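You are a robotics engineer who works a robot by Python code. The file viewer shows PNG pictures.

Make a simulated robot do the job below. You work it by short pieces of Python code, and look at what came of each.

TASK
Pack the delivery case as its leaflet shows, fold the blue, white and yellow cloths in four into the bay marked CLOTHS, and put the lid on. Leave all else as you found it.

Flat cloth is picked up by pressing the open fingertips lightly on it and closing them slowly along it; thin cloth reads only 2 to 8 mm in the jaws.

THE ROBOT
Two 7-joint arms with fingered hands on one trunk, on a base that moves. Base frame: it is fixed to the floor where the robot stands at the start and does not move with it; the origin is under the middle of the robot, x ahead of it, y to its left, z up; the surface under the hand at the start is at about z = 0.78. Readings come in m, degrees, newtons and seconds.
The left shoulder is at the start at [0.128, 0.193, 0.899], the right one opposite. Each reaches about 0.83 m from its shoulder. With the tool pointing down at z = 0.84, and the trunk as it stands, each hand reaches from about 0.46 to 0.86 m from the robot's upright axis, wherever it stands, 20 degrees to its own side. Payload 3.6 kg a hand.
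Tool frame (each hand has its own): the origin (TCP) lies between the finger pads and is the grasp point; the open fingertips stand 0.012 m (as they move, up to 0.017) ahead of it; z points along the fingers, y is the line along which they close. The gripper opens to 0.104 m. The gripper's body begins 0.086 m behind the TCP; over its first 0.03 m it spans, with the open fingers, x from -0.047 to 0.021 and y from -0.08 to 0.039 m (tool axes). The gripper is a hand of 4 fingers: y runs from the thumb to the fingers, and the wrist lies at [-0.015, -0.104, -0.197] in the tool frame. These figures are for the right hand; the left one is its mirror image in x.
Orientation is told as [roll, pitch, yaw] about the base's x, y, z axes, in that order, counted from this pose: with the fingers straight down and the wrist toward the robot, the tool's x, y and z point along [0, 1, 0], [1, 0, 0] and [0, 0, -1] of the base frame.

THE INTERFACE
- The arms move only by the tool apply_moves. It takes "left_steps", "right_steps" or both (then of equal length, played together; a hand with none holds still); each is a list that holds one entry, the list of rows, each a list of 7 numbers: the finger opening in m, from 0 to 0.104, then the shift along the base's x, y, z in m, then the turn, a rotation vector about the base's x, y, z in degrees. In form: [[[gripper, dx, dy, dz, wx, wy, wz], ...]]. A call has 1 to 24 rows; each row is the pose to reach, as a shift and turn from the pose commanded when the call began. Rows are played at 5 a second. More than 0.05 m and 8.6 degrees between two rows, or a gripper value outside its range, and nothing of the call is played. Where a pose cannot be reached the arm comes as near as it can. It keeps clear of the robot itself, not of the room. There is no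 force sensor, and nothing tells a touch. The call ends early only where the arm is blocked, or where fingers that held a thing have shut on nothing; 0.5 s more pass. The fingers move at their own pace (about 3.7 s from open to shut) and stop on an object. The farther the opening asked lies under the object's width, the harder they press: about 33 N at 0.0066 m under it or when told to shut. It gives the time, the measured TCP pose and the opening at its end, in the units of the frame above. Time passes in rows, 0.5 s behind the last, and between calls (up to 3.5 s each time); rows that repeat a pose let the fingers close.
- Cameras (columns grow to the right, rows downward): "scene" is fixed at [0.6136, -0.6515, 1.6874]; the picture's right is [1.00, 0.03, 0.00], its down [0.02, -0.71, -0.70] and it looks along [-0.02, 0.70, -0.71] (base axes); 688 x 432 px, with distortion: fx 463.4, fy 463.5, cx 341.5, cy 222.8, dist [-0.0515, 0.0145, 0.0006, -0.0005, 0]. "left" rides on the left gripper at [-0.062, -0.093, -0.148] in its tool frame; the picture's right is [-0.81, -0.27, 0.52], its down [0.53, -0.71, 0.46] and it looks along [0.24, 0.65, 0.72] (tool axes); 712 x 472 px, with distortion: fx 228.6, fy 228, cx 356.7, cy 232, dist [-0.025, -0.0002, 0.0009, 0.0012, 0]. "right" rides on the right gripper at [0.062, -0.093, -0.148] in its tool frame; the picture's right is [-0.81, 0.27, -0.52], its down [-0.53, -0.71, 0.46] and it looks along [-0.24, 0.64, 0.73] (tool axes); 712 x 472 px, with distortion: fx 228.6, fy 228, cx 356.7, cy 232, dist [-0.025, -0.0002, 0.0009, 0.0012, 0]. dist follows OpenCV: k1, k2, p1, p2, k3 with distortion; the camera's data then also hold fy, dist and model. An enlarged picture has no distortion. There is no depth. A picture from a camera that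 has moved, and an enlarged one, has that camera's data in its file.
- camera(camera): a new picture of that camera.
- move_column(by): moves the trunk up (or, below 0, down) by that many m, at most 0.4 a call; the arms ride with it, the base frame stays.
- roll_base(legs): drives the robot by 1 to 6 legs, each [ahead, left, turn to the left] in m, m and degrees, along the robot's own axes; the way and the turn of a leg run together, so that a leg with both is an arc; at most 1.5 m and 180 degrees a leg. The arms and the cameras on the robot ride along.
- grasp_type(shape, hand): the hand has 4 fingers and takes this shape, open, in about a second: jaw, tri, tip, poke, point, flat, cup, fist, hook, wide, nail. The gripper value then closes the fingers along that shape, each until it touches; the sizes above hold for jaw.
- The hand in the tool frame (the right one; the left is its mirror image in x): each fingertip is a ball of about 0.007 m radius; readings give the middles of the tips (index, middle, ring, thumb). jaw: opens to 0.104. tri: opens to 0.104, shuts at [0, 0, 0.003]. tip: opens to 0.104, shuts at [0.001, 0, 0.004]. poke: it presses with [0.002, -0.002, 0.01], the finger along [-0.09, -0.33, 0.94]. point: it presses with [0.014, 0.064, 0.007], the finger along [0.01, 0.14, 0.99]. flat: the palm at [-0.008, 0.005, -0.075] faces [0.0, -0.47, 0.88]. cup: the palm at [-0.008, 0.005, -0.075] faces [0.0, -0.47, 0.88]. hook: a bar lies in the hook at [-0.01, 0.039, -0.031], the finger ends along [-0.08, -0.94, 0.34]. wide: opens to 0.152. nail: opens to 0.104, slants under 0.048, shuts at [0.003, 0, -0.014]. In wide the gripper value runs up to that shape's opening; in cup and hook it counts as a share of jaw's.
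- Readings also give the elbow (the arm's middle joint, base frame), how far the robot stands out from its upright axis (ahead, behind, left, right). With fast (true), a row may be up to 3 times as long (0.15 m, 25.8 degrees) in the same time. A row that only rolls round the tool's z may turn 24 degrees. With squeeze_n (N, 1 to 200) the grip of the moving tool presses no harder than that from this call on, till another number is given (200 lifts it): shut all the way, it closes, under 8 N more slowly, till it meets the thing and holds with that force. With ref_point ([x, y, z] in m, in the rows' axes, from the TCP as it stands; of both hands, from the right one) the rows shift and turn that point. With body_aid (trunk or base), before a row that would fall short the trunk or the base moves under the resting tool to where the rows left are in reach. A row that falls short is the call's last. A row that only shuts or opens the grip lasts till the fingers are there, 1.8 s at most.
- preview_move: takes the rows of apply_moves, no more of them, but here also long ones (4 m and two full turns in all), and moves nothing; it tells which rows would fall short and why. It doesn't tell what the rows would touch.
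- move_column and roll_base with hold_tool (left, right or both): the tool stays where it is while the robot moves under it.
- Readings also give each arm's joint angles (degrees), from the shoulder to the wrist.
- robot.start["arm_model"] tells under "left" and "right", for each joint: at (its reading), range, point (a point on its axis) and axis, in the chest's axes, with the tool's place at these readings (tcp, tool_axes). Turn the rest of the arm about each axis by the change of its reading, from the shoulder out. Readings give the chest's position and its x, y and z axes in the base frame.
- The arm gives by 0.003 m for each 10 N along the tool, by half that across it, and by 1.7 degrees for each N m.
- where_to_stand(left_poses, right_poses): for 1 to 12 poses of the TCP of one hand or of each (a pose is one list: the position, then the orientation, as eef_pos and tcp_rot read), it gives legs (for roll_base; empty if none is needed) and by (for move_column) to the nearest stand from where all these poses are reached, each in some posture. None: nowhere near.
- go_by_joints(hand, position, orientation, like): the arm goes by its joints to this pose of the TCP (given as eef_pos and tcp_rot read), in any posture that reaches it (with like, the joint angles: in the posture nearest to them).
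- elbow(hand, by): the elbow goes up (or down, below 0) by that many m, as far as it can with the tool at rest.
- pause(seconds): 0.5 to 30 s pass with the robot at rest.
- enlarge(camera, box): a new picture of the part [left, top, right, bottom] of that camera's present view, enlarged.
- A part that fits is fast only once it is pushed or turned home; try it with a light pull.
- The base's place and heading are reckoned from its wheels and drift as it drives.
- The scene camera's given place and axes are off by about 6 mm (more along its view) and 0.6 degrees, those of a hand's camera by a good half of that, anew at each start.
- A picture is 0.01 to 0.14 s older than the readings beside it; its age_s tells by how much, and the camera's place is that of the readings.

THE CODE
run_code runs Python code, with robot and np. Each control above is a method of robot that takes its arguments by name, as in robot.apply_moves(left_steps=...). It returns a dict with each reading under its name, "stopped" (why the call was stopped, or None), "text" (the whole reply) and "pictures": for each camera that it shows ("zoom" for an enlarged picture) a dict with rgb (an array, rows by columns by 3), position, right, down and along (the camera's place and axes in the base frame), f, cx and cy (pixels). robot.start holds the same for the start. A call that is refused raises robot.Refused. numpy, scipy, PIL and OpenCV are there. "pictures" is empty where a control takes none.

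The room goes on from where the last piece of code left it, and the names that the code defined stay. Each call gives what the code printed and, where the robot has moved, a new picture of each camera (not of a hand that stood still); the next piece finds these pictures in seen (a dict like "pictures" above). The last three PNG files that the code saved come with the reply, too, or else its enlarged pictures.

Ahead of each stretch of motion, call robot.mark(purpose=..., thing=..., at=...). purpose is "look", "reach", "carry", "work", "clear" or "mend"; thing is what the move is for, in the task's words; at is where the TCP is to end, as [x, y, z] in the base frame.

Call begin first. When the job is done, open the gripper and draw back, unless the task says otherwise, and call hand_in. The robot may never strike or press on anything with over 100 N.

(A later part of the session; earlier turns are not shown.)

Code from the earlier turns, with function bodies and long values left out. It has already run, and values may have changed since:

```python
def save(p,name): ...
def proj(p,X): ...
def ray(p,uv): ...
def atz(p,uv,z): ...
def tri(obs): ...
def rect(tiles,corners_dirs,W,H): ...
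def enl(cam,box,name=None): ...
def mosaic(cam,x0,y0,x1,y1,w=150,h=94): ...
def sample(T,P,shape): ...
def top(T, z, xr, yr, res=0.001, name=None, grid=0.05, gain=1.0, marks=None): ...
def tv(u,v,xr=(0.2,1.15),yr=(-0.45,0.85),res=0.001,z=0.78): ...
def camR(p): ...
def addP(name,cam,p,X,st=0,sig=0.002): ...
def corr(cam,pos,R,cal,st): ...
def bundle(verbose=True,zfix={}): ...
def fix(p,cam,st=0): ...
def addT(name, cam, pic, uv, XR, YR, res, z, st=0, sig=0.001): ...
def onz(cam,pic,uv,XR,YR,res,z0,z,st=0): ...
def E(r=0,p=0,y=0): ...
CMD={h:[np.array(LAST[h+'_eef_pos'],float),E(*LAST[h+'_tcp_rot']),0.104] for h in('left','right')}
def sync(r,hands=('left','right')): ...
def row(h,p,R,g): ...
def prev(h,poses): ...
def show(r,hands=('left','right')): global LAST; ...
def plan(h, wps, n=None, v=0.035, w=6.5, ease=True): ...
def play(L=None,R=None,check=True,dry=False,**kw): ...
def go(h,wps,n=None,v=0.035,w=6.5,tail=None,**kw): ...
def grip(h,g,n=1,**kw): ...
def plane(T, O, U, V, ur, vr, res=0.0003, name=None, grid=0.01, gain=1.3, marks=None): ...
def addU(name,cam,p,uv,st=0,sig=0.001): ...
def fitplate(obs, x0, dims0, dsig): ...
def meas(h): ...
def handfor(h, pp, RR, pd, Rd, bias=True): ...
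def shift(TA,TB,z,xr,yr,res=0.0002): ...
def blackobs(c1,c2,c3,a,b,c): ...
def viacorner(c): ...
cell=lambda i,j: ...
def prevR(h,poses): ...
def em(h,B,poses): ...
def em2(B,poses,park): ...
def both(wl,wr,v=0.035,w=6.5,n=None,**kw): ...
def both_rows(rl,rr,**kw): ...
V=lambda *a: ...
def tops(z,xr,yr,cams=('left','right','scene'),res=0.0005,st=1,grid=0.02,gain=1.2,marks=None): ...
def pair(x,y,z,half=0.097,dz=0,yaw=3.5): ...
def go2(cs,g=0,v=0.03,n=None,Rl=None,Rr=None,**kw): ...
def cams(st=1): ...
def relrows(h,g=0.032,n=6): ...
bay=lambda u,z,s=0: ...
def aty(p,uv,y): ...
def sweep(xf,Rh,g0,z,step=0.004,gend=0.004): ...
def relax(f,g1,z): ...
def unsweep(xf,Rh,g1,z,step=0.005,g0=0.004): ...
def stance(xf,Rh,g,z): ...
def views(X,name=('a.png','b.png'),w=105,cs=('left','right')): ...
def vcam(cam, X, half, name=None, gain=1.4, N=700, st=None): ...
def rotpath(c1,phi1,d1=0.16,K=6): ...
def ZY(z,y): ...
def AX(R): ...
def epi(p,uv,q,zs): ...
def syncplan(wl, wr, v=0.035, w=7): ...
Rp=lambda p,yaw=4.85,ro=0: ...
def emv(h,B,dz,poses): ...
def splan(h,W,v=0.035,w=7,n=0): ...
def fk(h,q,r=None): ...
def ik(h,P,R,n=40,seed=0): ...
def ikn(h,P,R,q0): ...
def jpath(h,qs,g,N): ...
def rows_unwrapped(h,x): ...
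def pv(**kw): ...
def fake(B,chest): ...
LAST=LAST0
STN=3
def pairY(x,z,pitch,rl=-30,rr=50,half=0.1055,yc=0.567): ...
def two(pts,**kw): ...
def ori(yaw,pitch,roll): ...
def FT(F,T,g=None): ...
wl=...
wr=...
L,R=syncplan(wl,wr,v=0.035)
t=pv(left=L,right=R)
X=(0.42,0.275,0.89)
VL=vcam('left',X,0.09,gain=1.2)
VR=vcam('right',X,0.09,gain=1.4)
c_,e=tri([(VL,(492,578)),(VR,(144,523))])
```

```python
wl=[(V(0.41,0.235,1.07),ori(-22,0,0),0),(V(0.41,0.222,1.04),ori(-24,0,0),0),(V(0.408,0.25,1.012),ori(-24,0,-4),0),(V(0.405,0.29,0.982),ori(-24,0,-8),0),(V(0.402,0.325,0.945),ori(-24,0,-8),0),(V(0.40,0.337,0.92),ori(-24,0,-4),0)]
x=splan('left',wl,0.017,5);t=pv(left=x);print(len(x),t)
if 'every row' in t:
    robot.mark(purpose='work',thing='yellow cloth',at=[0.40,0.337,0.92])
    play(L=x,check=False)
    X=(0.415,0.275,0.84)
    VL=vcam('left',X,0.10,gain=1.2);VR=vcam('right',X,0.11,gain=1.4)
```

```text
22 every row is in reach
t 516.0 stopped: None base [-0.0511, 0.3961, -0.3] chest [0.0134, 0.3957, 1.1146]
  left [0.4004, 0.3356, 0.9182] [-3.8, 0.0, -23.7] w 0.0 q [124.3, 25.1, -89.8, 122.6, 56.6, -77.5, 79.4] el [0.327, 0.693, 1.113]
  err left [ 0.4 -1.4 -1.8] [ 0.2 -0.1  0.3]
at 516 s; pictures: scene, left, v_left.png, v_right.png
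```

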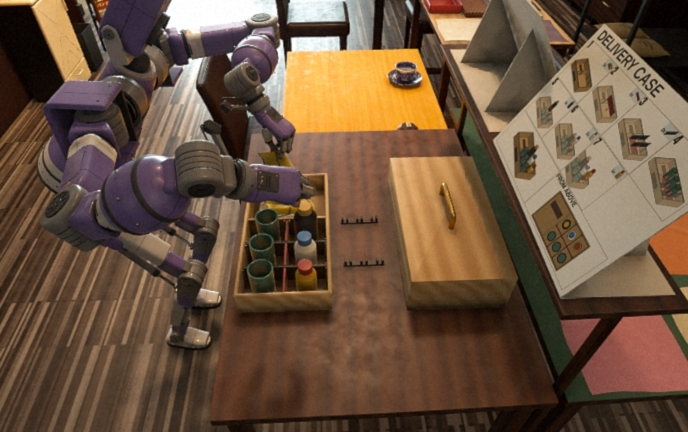

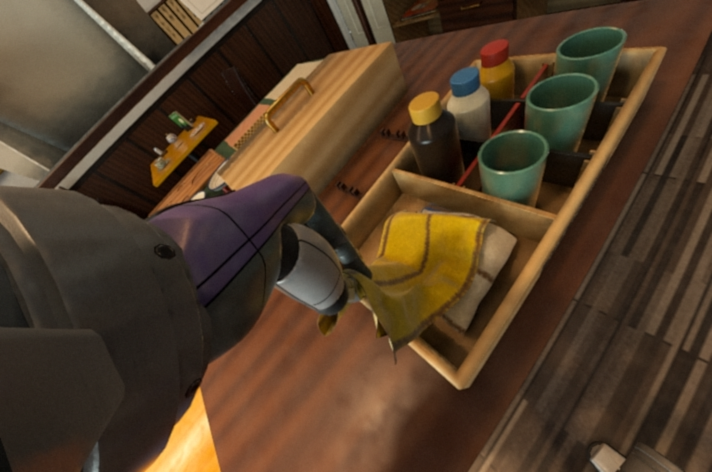

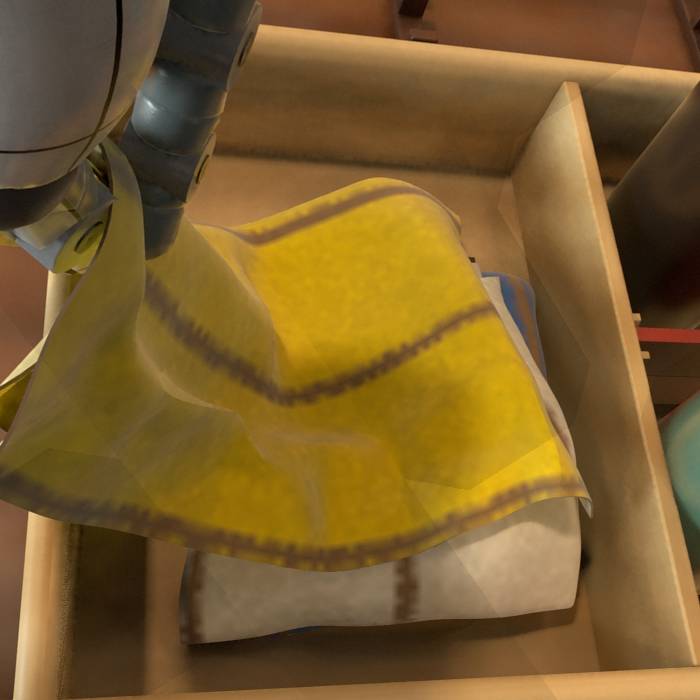

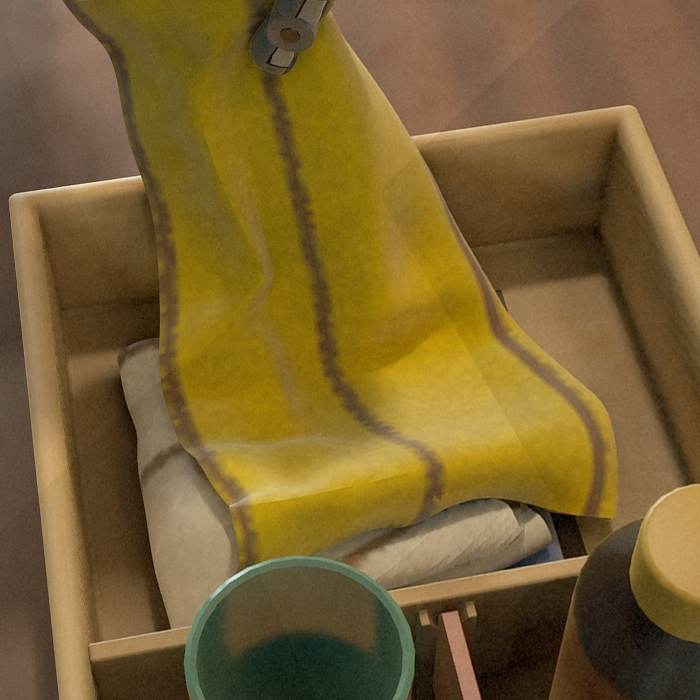

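```python
import inspect
ps=vcam('scene',(0.42,0.28,0.86),0.15,'a.png')
pr=vcam('right',(0.42,0.28,0.86),0.15,'b.png')
pl=vcam('left',(0.42,0.28,0.85),0.15,'c.png')
show(LAST)
```

```text
t 516.0 stopped: None base [-0.0511, 0.3961, -0.3] chest [0.0134, 0.3957, 1.1146]
  left [0.4004, 0.3356, 0.9182] [-3.8, 0.0, -23.7] w 0.0 q [124.3, 25.1, -89.8, 122.6, 56.6, -77.5, 79.4] el [0.327, 0.693, 1.113]
  right [0.4702, 0.0, 1.0993] [35.1, 0.0, 0.1] w 0.0382 q [119.8, 79.0, -58.2, 81.3, 112.4, -77.6, 16.8] el [0.1119, -0.099, 1.115]
at 516 s; pictures: a.png, b.png, c.png
```

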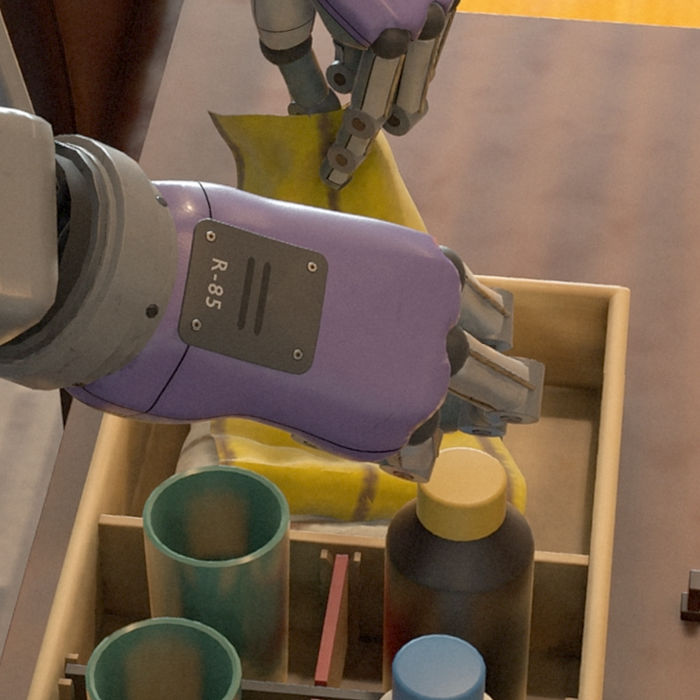

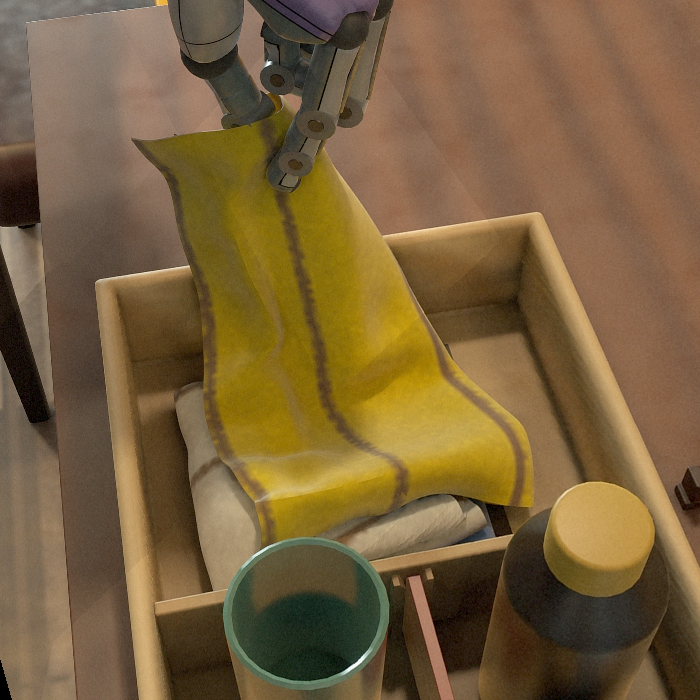

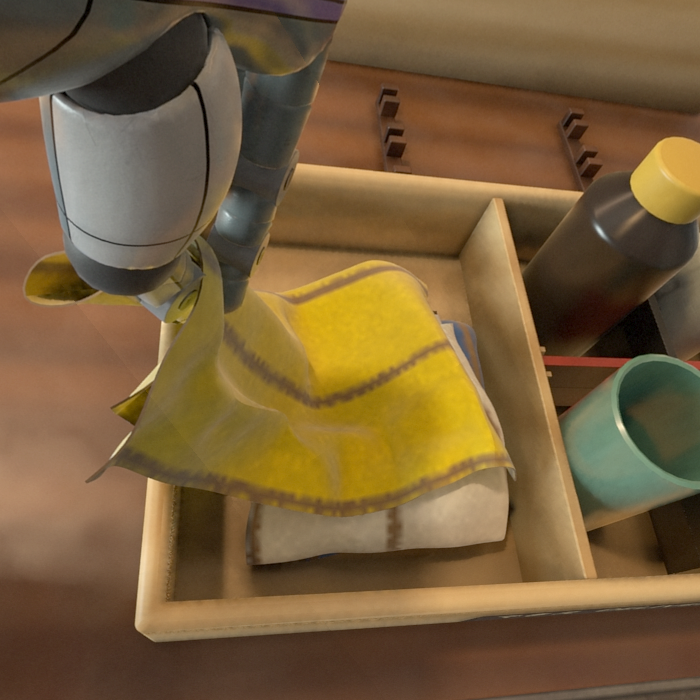

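```python
print('low open',tri([(pl,(514,470)),(pr,(264,545))]))
print('low mid',tri([(pl,(450,343)),(pr,(400,503)),(ps,(364,515))]))
print('low crease',tri([(pr,(531,505)),(ps,(525,512))]))
print('top open',tri([(pl,(87,481)),(pr,(133,138)),(ps,(209,112))]))
print('white corner',tri([(pl,(250,563)),(pr,(178,390))]))
print(AX(CMD['left'][1]))
print(LAST['text'])
```

```text
low open (array([0.3753, 0.2039, 0.8368]), [0.0006, 0.0006])
low mid (array([0.4384, 0.2224, 0.8237]), [0.0053, 0.0047, 0.003])
low crease (array([0.498 , 0.2256, 0.8201]), [0.0106, 0.0106])
top open (array([0.339 , 0.36  , 0.9177]), [0.001, 0.0017, 0.0018])
white corner (array([0.3404, 0.3131, 0.8009]), [0.0012, 0.0012])
[[ 4.05745853e-01  9.11320107e-01 -6.97564737e-02]
 [ 9.13545458e-01 -4.06736643e-01  1.73472348e-18]
 [-2.83725140e-02 -6.37257097e-02 -9.97564050e-01]]
clock: 516.0
left_eef_pos: [0.4004, 0.3356, 0.9182]
left_tcp_rot: [-3.8, 0.0, -23.7]
left_width: 0.0
left_shape: tip
left_fingertips: [[-0.0038, 0.0003, 0.0038], [0.0099, -0.0017, -0.0577], [0.0247, -0.0046, -0.0665], [0.0072, -0.0067, 0.0011]]
left_joint angles: [124.3, 25.1, -89.8, 122.6, 56.6, -77.5, 79.4]
left_elbow: [0.327, 0.693, 1.113]
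right_eef_pos: [0.4702, 0.0, 1.0993]
right_tcp_rot: [35.1, 0.0, 0.1]
right_width: 0.0382
right_shape: tri
right_fingertips: [[0.0093, 0.0269, 0.0035], [-0.0088, 0.0271, 0.0046], [-0.0252, -0.0077, -0.0567], [-0.0002, -0.0269, 0.003]]
right_joint angles: [119.8, 79.0, -58.2, 81.3, 112.4, -77.6, 16.8]
right_elbow: [0.1119, -0.099, 1.115]
left joints allow a turn about the tool's z of: [220.0, -110.0]
trunk travel left (down, up): [-0.336, 0.2]
robot x, y, heading: [-0.0511, 0.3961, -0.3]
stands out: [0.59, 0.28, 0.35, 0.6]
chest position: [0.0134, 0.3957, 1.1146]
chest axes: [[0.8441, -0.0043, -0.5362], [0.0051, 1.0, 0.0], [0.5362, -0.0027, 0.8441]]
at 516 s; pictures: none, as the robot has not moved
```

```python
print(tri([(pl,(315,405)),(pr,(335,425))]))
print(atz(pr,(531,505),0.82) if True else 0)
W=[(V(0.407,0.312,0.905),ori(-26,0,-2),0),(V(0.418,0.272,0.880),ori(-30,0,4),0),(V(0.43,0.242,0.848),ori(-32,0,10),0)]
x=splan('left',W,v=0.02)
print(len(x));play(L=x,dry=True)
```

```text
(array([0.4149, 0.2861, 0.7972]), [0.0011, 0.0011])
[[0.48952336 0.21667689 0.82      ]]
9
PREVIEW 9 every row is in reach
left fingertips at the last pose, as now bent (base frame): [[0.429, 0.239, 0.843], [0.428, 0.241, 0.905], [0.434, 0.255, 0.916], [0.428, 0.251, 0.847]]
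at 516 s; pictures: scene
```

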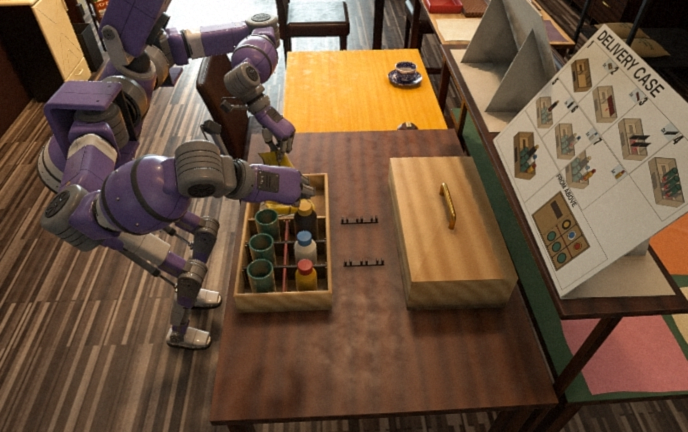

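```python
robot.mark(purpose='work',thing='yellow cloth',at=[0.43,0.242,0.848])
x=splan('left',W[:2],v=0.018)
r=play(L=x)
pr=vcam('right',(0.42,0.28,0.85),0.13,'b.png')
pl=vcam('left',(0.42,0.28,0.85),0.15,'c.png')
```

```text
t 518.1 stopped: None base [-0.0511, 0.3961, -0.3] chest [0.0132, 0.3957, 1.1158]
  left [0.4183, 0.2711, 0.8787] [4.0, -0.2, -29.8] w 0.0 q [122.5, 10.0, -95.4, 108.6, 51.4, -76.5, 74.0] el [0.343, 0.612, 1.103]
  err left [ 0.3 -0.9 -1.3] [-0.1 -0.2  0.2]
at 518 s; pictures: scene, left, b.png, c.png
```

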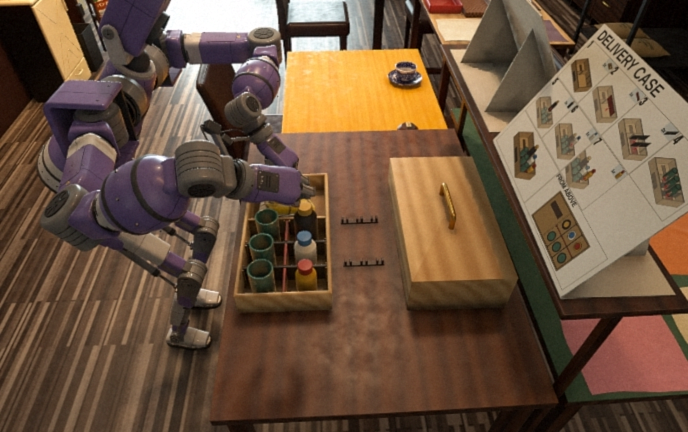

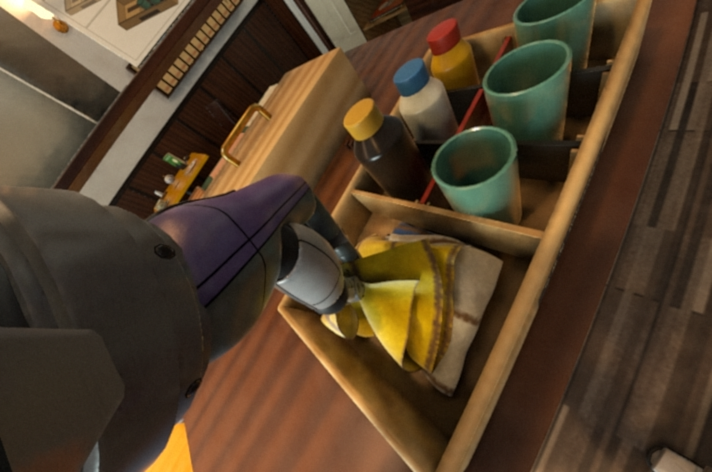

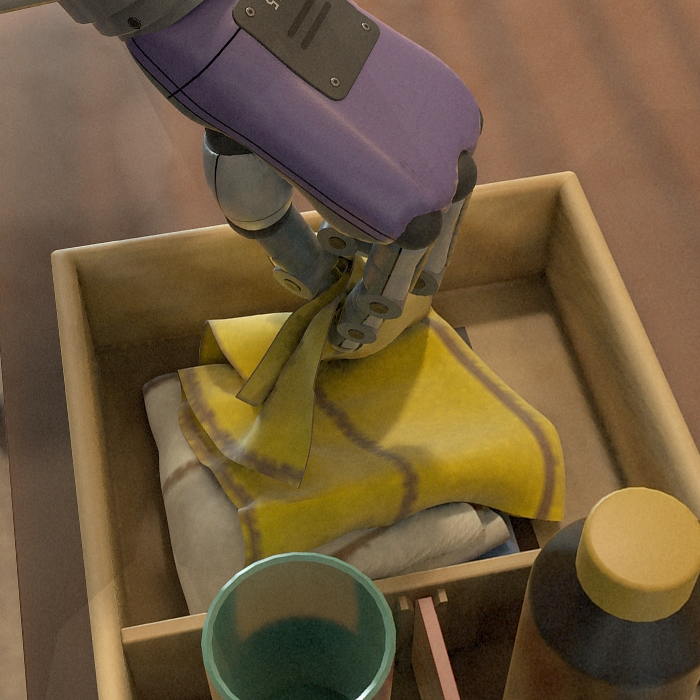

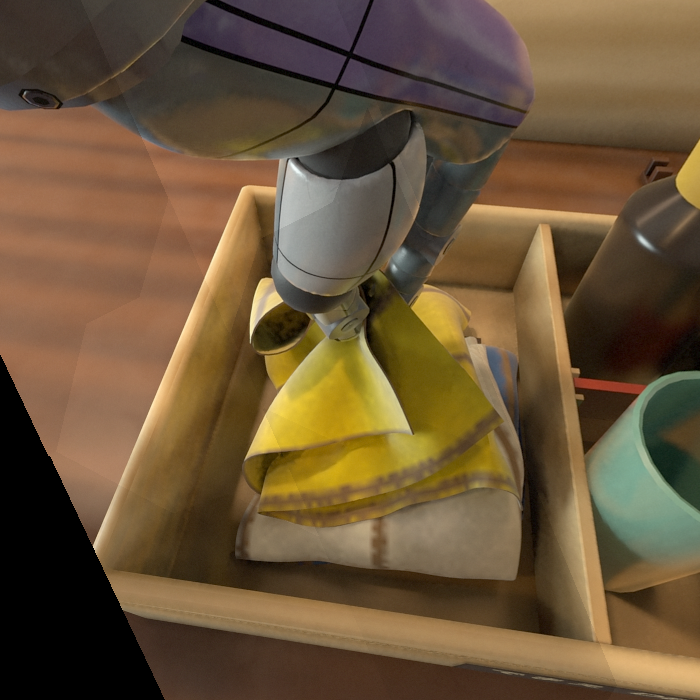

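```python
print('top open',tri([(pl,(500,425)),(pr,(303,486))]))
print('2nd',tri([(pl,(412,433)),(pr,(237,398))]))
print('fold open1',tri([(pl,(260,514)),(pr,(179,370))]))
print('fold open2',tri([(pl,(246,458)),(pr,(207,321))]))
for z in (0.83,0.85,0.87,0.885):print(z,atz(pl,(280,330),z),atz(pl,(262,282),z))
pl2=vcam('left',(0.42,0.29,0.865),0.06,'c.png')
pr2=vcam('right',(0.42,0.29,0.855),0.08,'b.png')
ps2=vcam('scene',(0.42,0.29,0.855),0.10,'a.png')
```

```text
top open (array([0.3945, 0.2177, 0.857 ]), [0.0012, 0.0012])
2nd (array([0.3768, 0.2492, 0.8699]), [0.0003, 0.0003])
fold open1 (array([0.3544, 0.3044, 0.8166]), [0.0007, 0.0007])
fold open2 (array([0.3683, 0.3112, 0.8376]), [0.0001, 0.0001])
0.83 [[0.43806599 0.31881491 0.83      ]] [[0.46682003 0.33728581 0.83      ]]
0.85 [[0.42395682 0.31218859 0.85      ]] [[0.44970588 0.32872916 0.85      ]]
0.87 [[0.40984765 0.30556227 0.87      ]] [[0.43259172 0.32017252 0.87      ]]
0.885 [[0.39926578 0.30059254 0.885     ]] [[0.41975611 0.31375503 0.885     ]]
at 518 s; pictures: c.png, b.png, a.png
```

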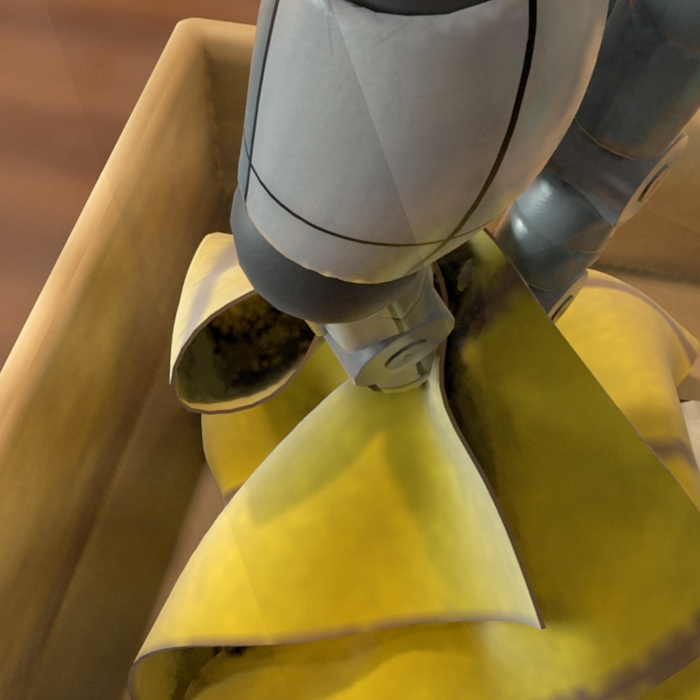

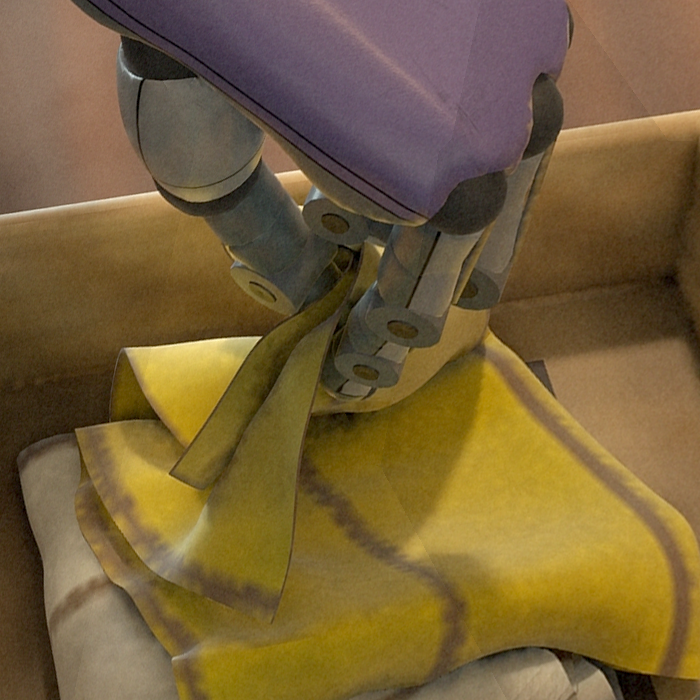

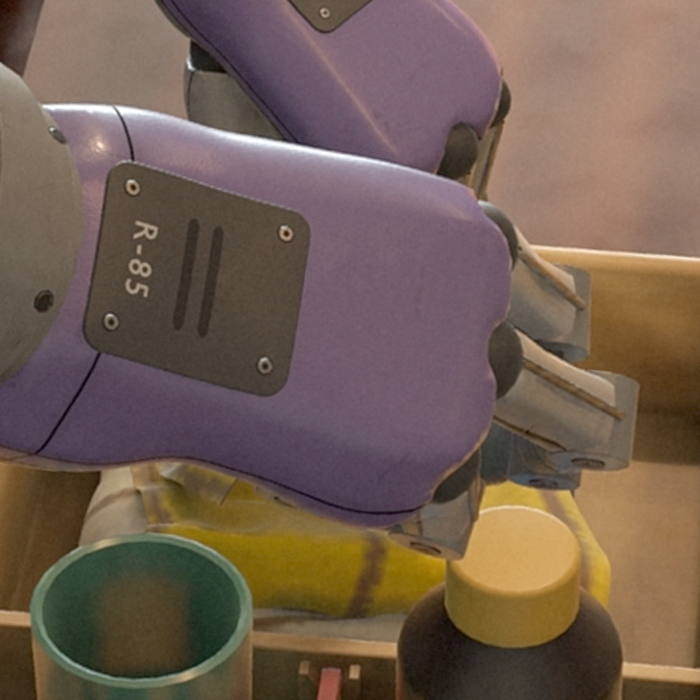

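```python
for yaw,p,rl in [(-60,0,5),(-70,0,0),(-75,10,0),(-80,0,0),(-70,10,10)]:
    W=[(V(0.425,0.258,0.872),ori((yaw-30)/2,p/2,4),0),(V(0.432,0.240,0.852),ori(yaw,p,rl),0)]
    x=splan('left',W,v=0.02)
    print(yaw,p,rl,AX(x[-1][1])[2].round(2));print(pv(left=x)[:400])
```

```text
-60 0 5 [ 0.08  0.04 -1.  ]
every row is in reach
-70 0 0 [-0. -0. -1.]
every row is in reach
-75 10 0 [-0.04  0.17 -0.98]
every row is in reach
-80 0 0 [ 0.  0. -1.]
every row is in reach
-70 10 10 [ 0.1   0.22 -0.97]
every row is in reach
at 518 s; pictures: scene
```

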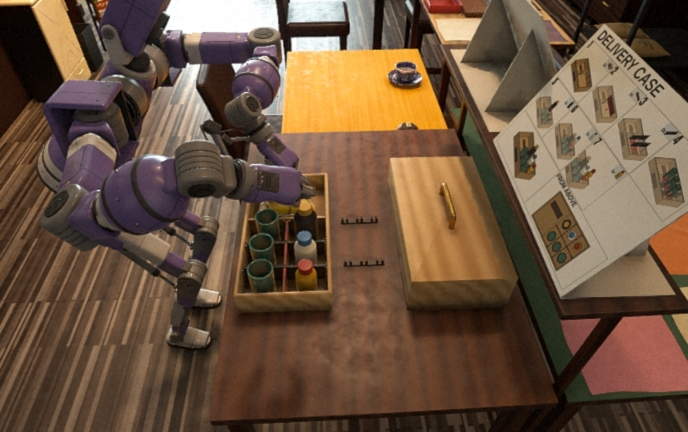

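```python
robot.mark(purpose='work',thing='yellow cloth',at=[0.432,0.245,0.866])
W=[(V(0.425,0.258,0.876),ori(-58,5,2),0),(V(0.432,0.245,0.866),ori(-82,12,0),0)]
x=splan('left',W,v=0.02)
r=play(L=x)
pr=vcam('right',(0.42,0.27,0.85),0.11,'b.png')
pl=vcam('left',(0.42,0.27,0.85),0.12,'c.png')
```

```text
t 521.1 stopped: None base [-0.0511, 0.3961, -0.3] chest [0.013, 0.3957, 1.1168]
  left [0.4319, 0.2441, 0.8653] [-0.2, 11.9, -82.0] w 0.0 q [119.8, 4.2, -91.6, 80.4, 90.6, -62.9, -6.1] el [0.344, 0.58, 1.092]
  err left [-0.1 -0.9 -0.7] [-0.1  0.2  0. ]
at 521 s; pictures: scene, left, b.png, c.png
```

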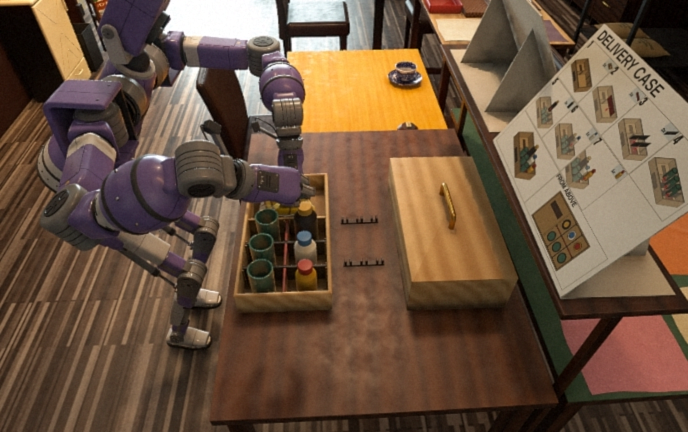

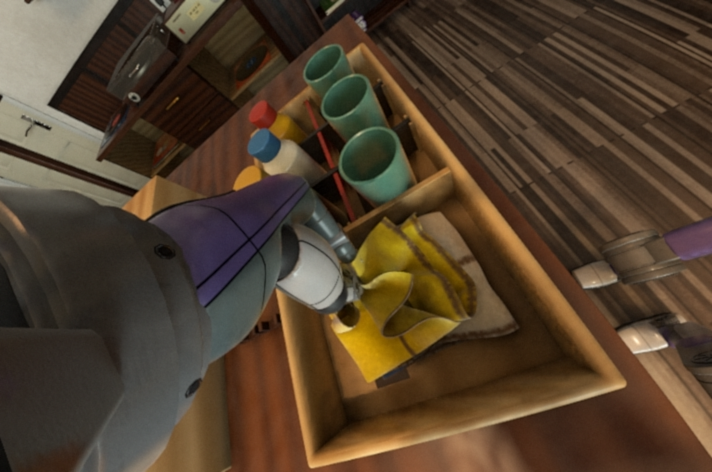

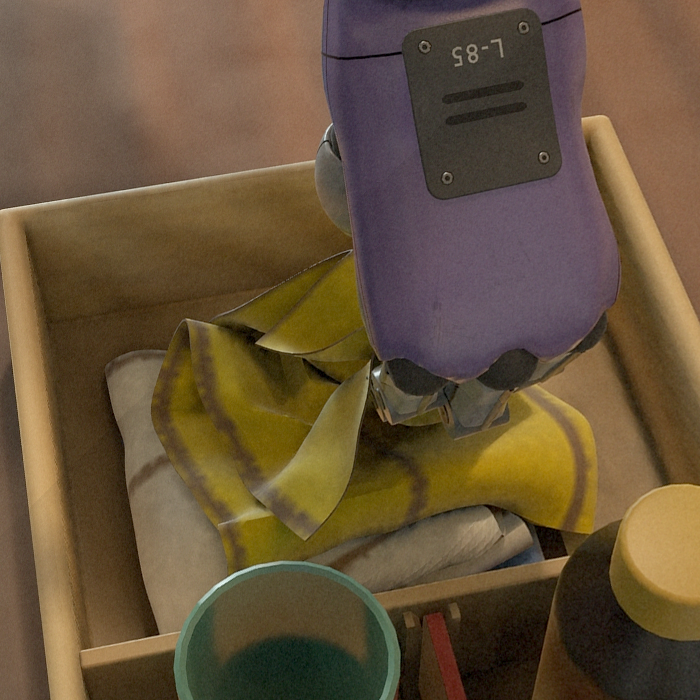

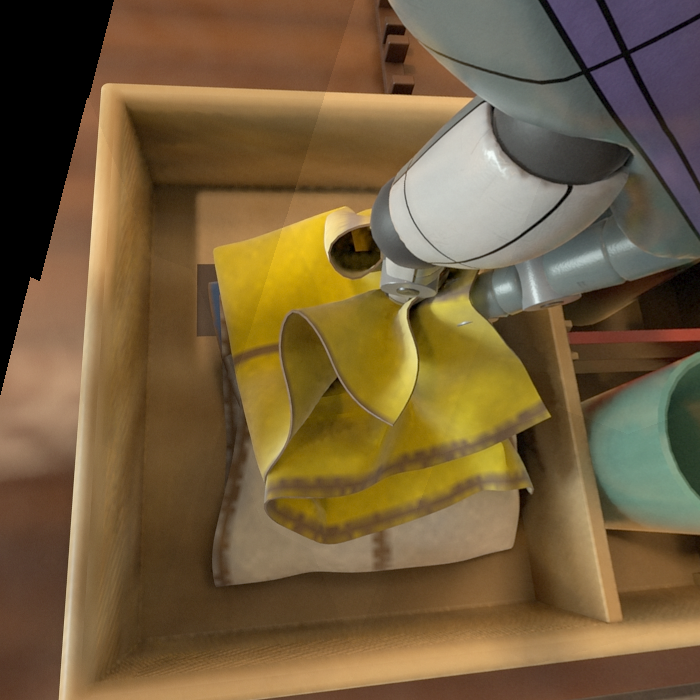

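```python
print('top open',tri([(pl,(550,416)),(pr,(305,541))]))
print('2nd',tri([(pl,(392,424)),(pr,(257,343))]))
print('low open',tri([(pl,(520,478)),(pr,(219,522))]))
print('fold open1',tri([(pl,(266,497)),(pr,(187,320))]))
print('loop',tri([(pl,(290,314)),(pr,(352,250))]))
for z in (0.82,0.83):print(z,atz(pl,(214,249),z),atz(pl,(235,360),z))
for z in (0.85,0.86,0.87,0.88):print(z,atz(pl,(355,255),z))
```

```text
top open (array([0.3976, 0.2012, 0.8534]), [0.0004, 0.0004])
2nd (array([0.3908, 0.2603, 0.8714]), [0.0002, 0.0002])
low open (array([0.3754, 0.2127, 0.8508]), [0.002, 0.002])
fold open1 (array([0.3707, 0.2963, 0.841 ]), [0.0005, 0.0005])
loop (array([0.4236, 0.2913, 0.8727]), [0.0002, 0.0002])
0.82 [[0.47001359 0.32188936 0.82      ]] [[0.4231812  0.31062662 0.82      ]]
0.83 [[0.46496314 0.32057824 0.83      ]] [[0.42037408 0.30985499 0.83      ]]
0.85 [[0.45597285 0.26798461 0.85      ]]
0.86 [[0.45086028 0.26946887 0.86      ]]
0.87 [[0.4457477  0.27095314 0.87      ]]
0.88 [[0.44063513 0.2724374  0.88      ]]
at 521 s; pictures: none, as the robot has not moved
```

```python
robot.mark(purpose='work',thing='yellow cloth',at=[0.428,0.238,0.850])
r=go('left',[(V(0.428,0.238,0.850),ori(-84,12,0),0)],n=3,tail=[0.018,0.018,0.018])
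pr=vcam('right',(0.42,0.27,0.85),0.11,'b.png')
pl=vcam('left',(0.42,0.27,0.85),0.12,'c.png')
```

```text
t 523.0 stopped: None base [-0.0511, 0.3961, -0.3] chest [0.013, 0.3957, 1.1168]
  left [0.428, 0.2373, 0.8485] [-0.2, 11.9, -83.9] w 0.0156 q [117.9, 2.9, -92.2, 79.2, 89.7, -61.9, -8.0] el [0.343, 0.573, 1.081]
  err left [ 0.  -0.7 -1.5] [-0.1  0.2  0.1]
at 523 s; pictures: scene, left, b.png, c.png
```

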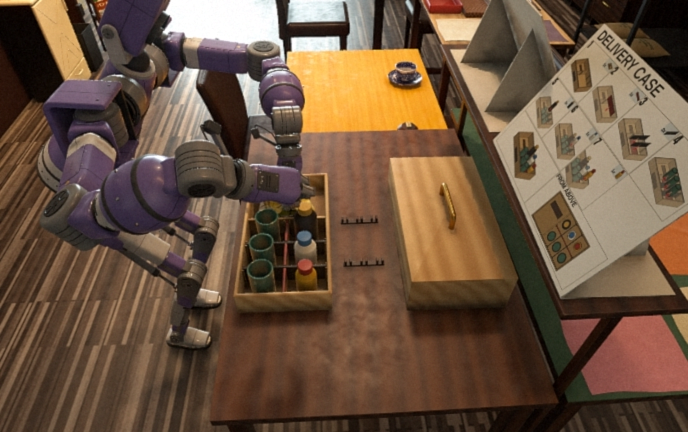

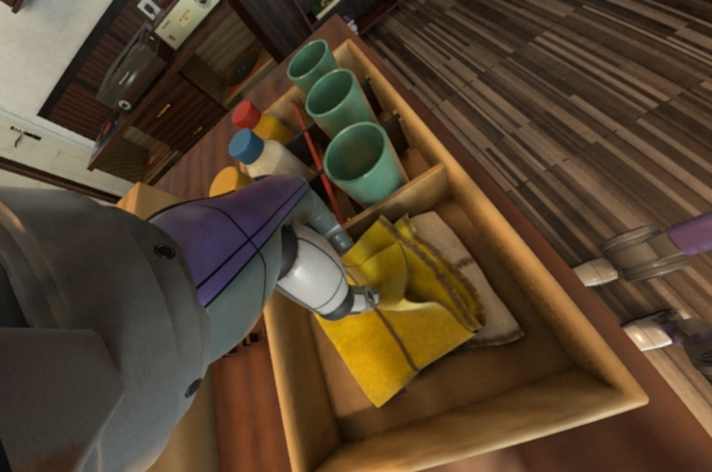

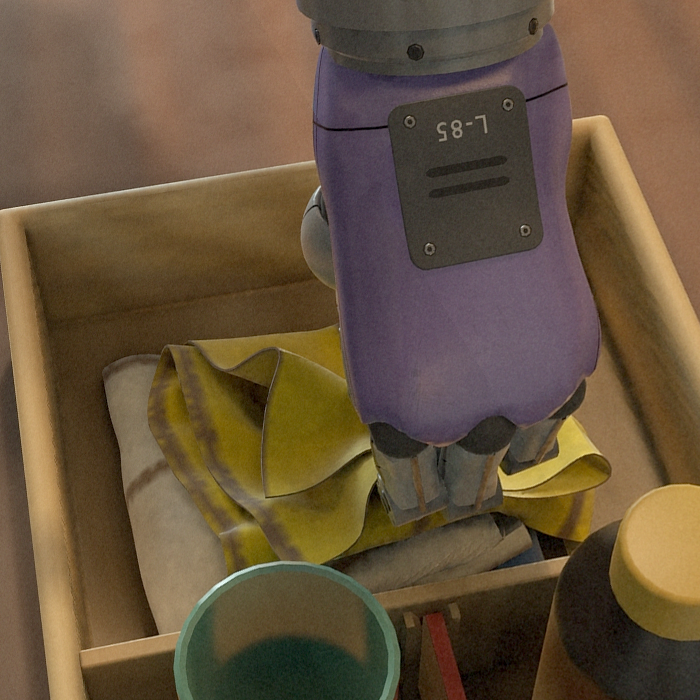

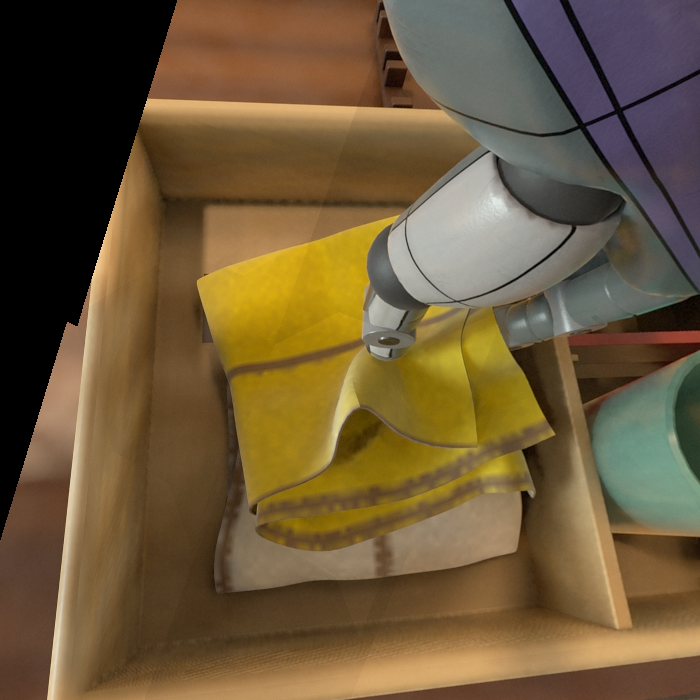

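```python
robot.mark(purpose='clear',thing='yellow cloth',at=[0.425,0.245,0.905])
x=splan('left',[(V(0.429,0.230,0.862),ori(-84,9,0),0.022),(V(0.427,0.232,0.885),ori(-84,5,0),0.022),(V(0.425,0.245,0.905),ori(-84,3,0),0.022)],v=0.02)
r=play(L=x)
pr=vcam('right',(0.42,0.26,0.84),0.11,'b.png')
pl=vcam('left',(0.42,0.26,0.84),0.11,'c.png')
```

```text
t 524.4 stopped: None base [-0.0511, 0.3962, -0.3] chest [0.0131, 0.3959, 1.1164]
  left [0.4252, 0.244, 0.9036] [0.0, 3.0, -83.8] w 0.0187 q [120.3, 10.5, -87.4, 88.5, 91.6, -58.4, -6.5] el [0.343, 0.615, 1.096]
  err left [ 0.2 -1.  -1.4] [ 0.  -0.   0.2]
at 524 s; pictures: scene, left, b.png, c.png
```

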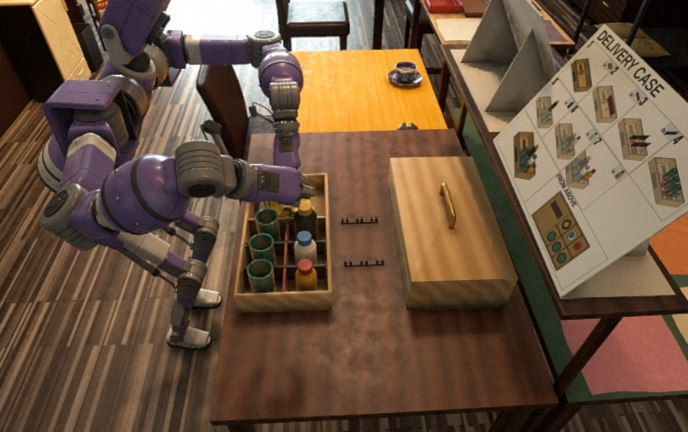

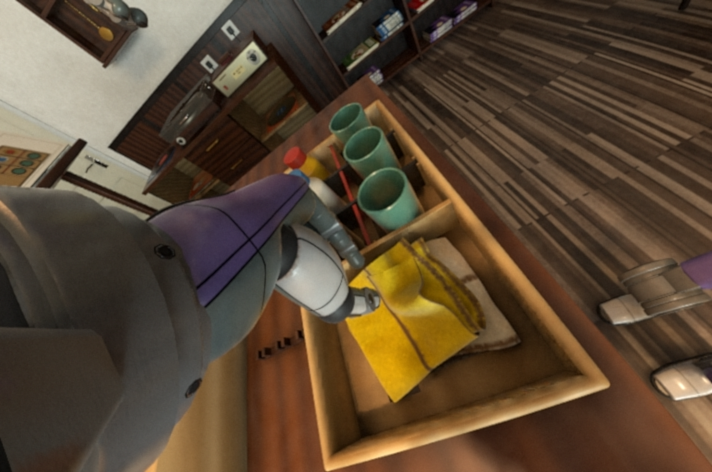

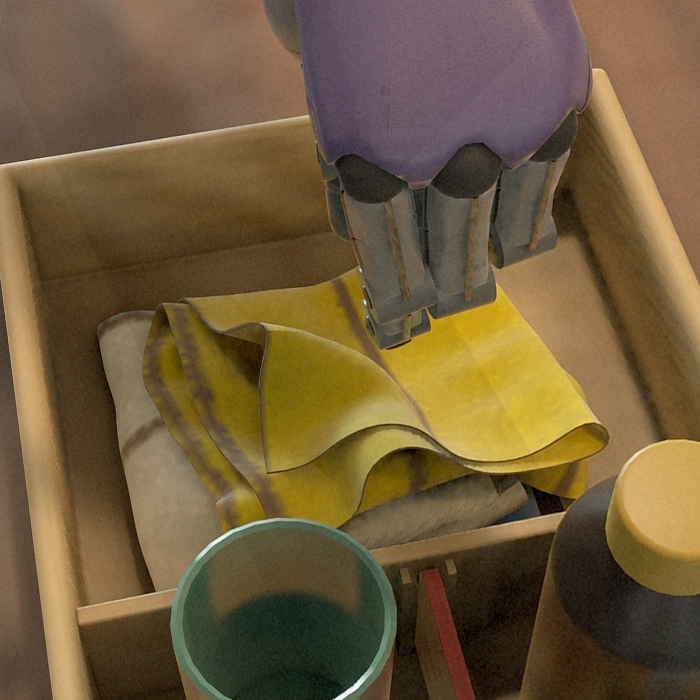

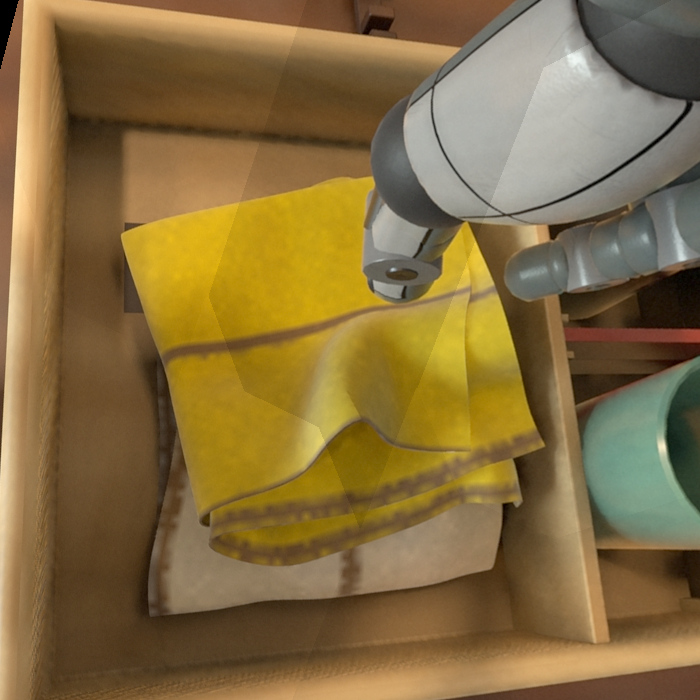

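```python
print('top layer corner',tri([(pl,(470,450)),(pr,(268,472))]))
print('wave',tri([(pl,(362,419)),(pr,(264,325))]))
print('low open',tri([(pl,(514,497)),(pr,(217,500))]))
print('fold open top',tri([(pl,(200,516)),(pr,(186,298))]))
print('fold open mid',tri([(pl,(210,545)),(pr,(160,304))]))
print('stripe fold',tri([(pl,(166,355)),(pr,(335,281))]))
print('stripe end',tri([(pl,(470,292)),(pr,(432,436))]))
for z in (0.83,0.84,0.85):print(z,atz(pl,(543,445),z),atz(pl,(122,236),z),atz(pr,(606,437),z))
o=tops(0.84,(0.31,0.55),(0.16,0.38),cams=('left','right'),res=0.0003,st=STN)
```

```text
top layer corner (array([0.3897, 0.2198, 0.839 ]), [0.0003, 0.0003])
wave (array([0.3943, 0.261 , 0.857 ]), [0.0005, 0.0005])
low open (array([0.3742, 0.2086, 0.8455]), [0.0008, 0.0008])
fold open top (array([0.3699, 0.3021, 0.8215]), [0.0008, 0.0008])
fold open mid (array([0.3612, 0.2989, 0.8241]), [0.0007, 0.0007])
stripe fold (array([0.4232, 0.315 , 0.8048]), [0.0002, 0.0002])
stripe end (array([0.4399, 0.2207, 0.8466]), [0.0009, 0.0009])
0.83 [[0.3941883  0.18823269 0.83      ]] [[0.45435442 0.33155797 0.83      ]] [[0.49487978 0.22234332 0.83      ]]
0.84 [[0.39251915 0.19409933 0.84      ]] [[0.45002306 0.33108282 0.84      ]] [[0.49209339 0.2163278  0.84      ]]
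0.85 [[0.39084999 0.19996597 0.85      ]] [[0.44569171 0.33060767 0.85      ]] [[0.48930699 0.21031228 0.85      ]]
at 524 s; pictures: t_left.png, t_right.png
```

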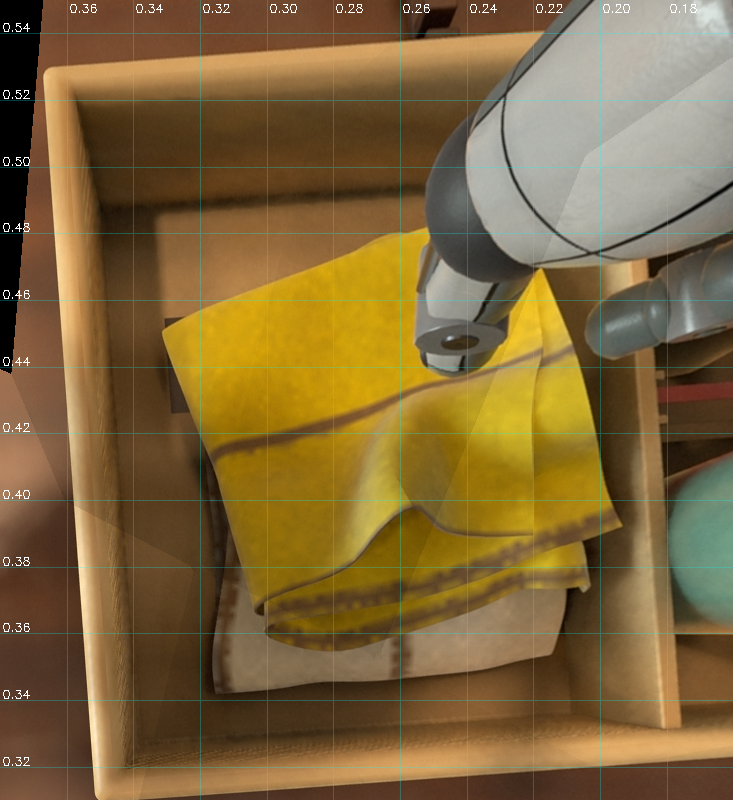

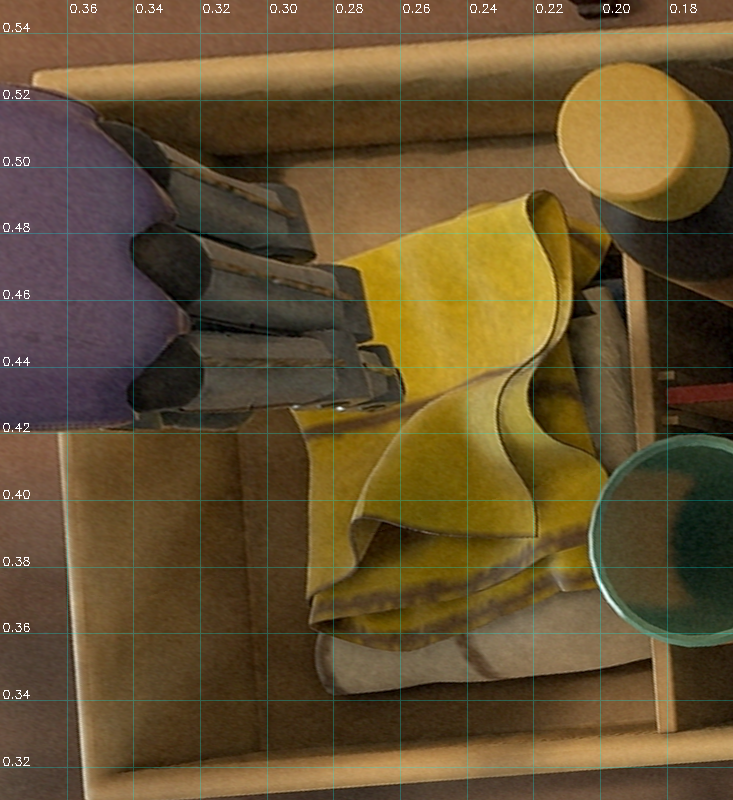

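```python
robot.mark(purpose='work',thing='yellow cloth',at=[0.394,0.243,0.838])
Rr=ori(-84,0,0)
x=splan('left',[(V(0.408,0.262,0.895),Rr,0),(V(0.399,0.268,0.872),Rr,0),(V(0.397,0.260,0.842),Rr,0),(V(0.394,0.246,0.838),Rr,0)],v=0.014)
print(len(x))
r=play(L=x)
pr=vcam('right',(0.42,0.26,0.84),0.11,'b.png')
pl=vcam('left',(0.42,0.26,0.84),0.11,'c.png')
```

```text
10
t 527.5 stopped: None base [-0.0511, 0.3961, -0.3] chest [0.0132, 0.3957, 1.1156]
  left [0.3939, 0.2458, 0.836] [-0.2, -0.2, -83.8] w 0.0 q [113.3, 14.0, -92.4, 96.8, 81.1, -49.4, -0.3] el [0.337, 0.634, 1.055]
  err left [-0.1 -0.2 -2. ] [-0.2  0.2  0.2]
at 528 s; pictures: scene, left, b.png, c.png
```

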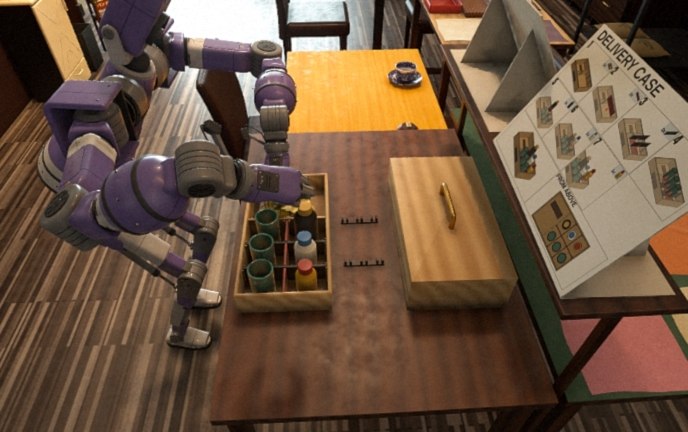

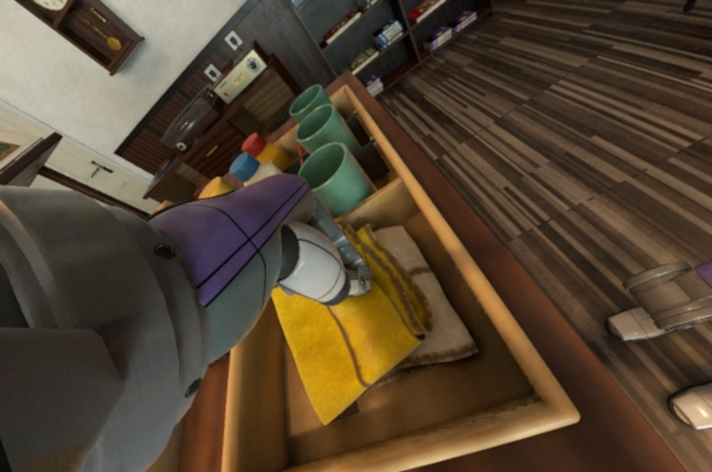

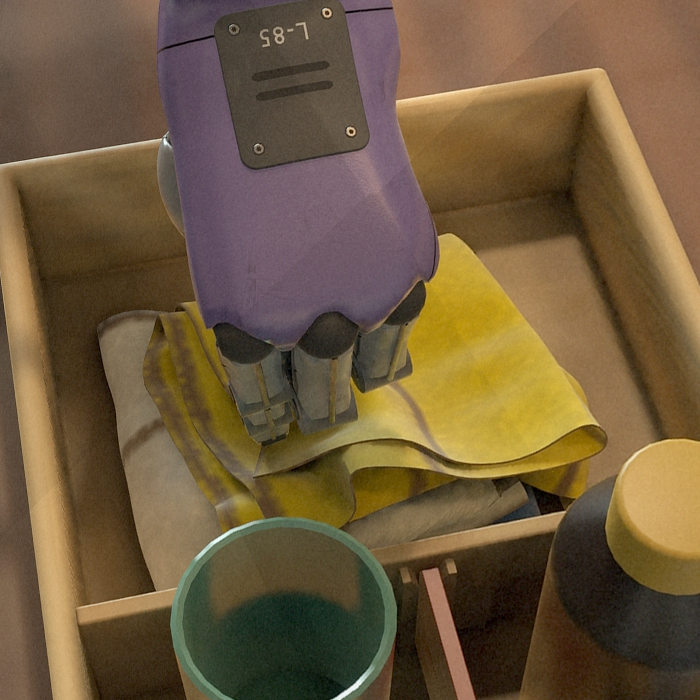

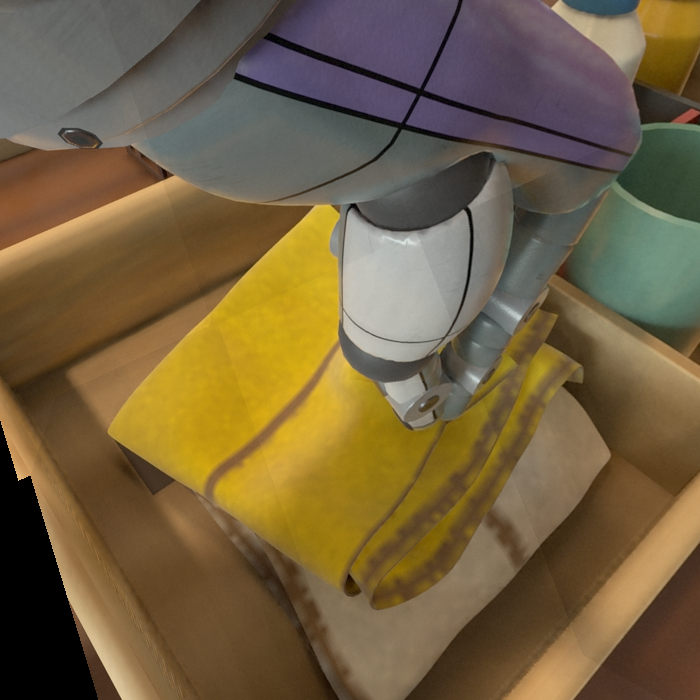

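```python
robot.mark(purpose='clear',thing='yellow cloth',at=[0.42,0.33,0.96])
x=splan('left',[(V(0.392,0.234,0.841),Rr,0),(V(0.393,0.232,0.865),Rr,0),(V(0.40,0.26,0.915),Rr,0),(V(0.42,0.33,0.96),ori(-84,-8,0),0)],v=0.03)
print(len(x))
r=play(L=x)
pr=vcam('right',(0.42,0.26,0.84),0.11,'b.png')
pl=vcam('left',(0.42,0.26,0.84),0.11,'c.png')
```

```text
9
t 530.0 stopped: None base [-0.0511, 0.3961, -0.3] chest [0.0133, 0.3957, 1.1151]
  left [0.4204, 0.3293, 0.9581] [-0.1, -7.9, -83.7] w 0.0 q [118.3, 31.3, -78.6, 105.1, 97.7, -55.8, -12.0] el [0.313, 0.725, 1.09]
  err left [ 0.4 -0.7 -1.9] [0.1 0.1 0.3]
at 530 s; pictures: scene, left, b.png, c.png
```

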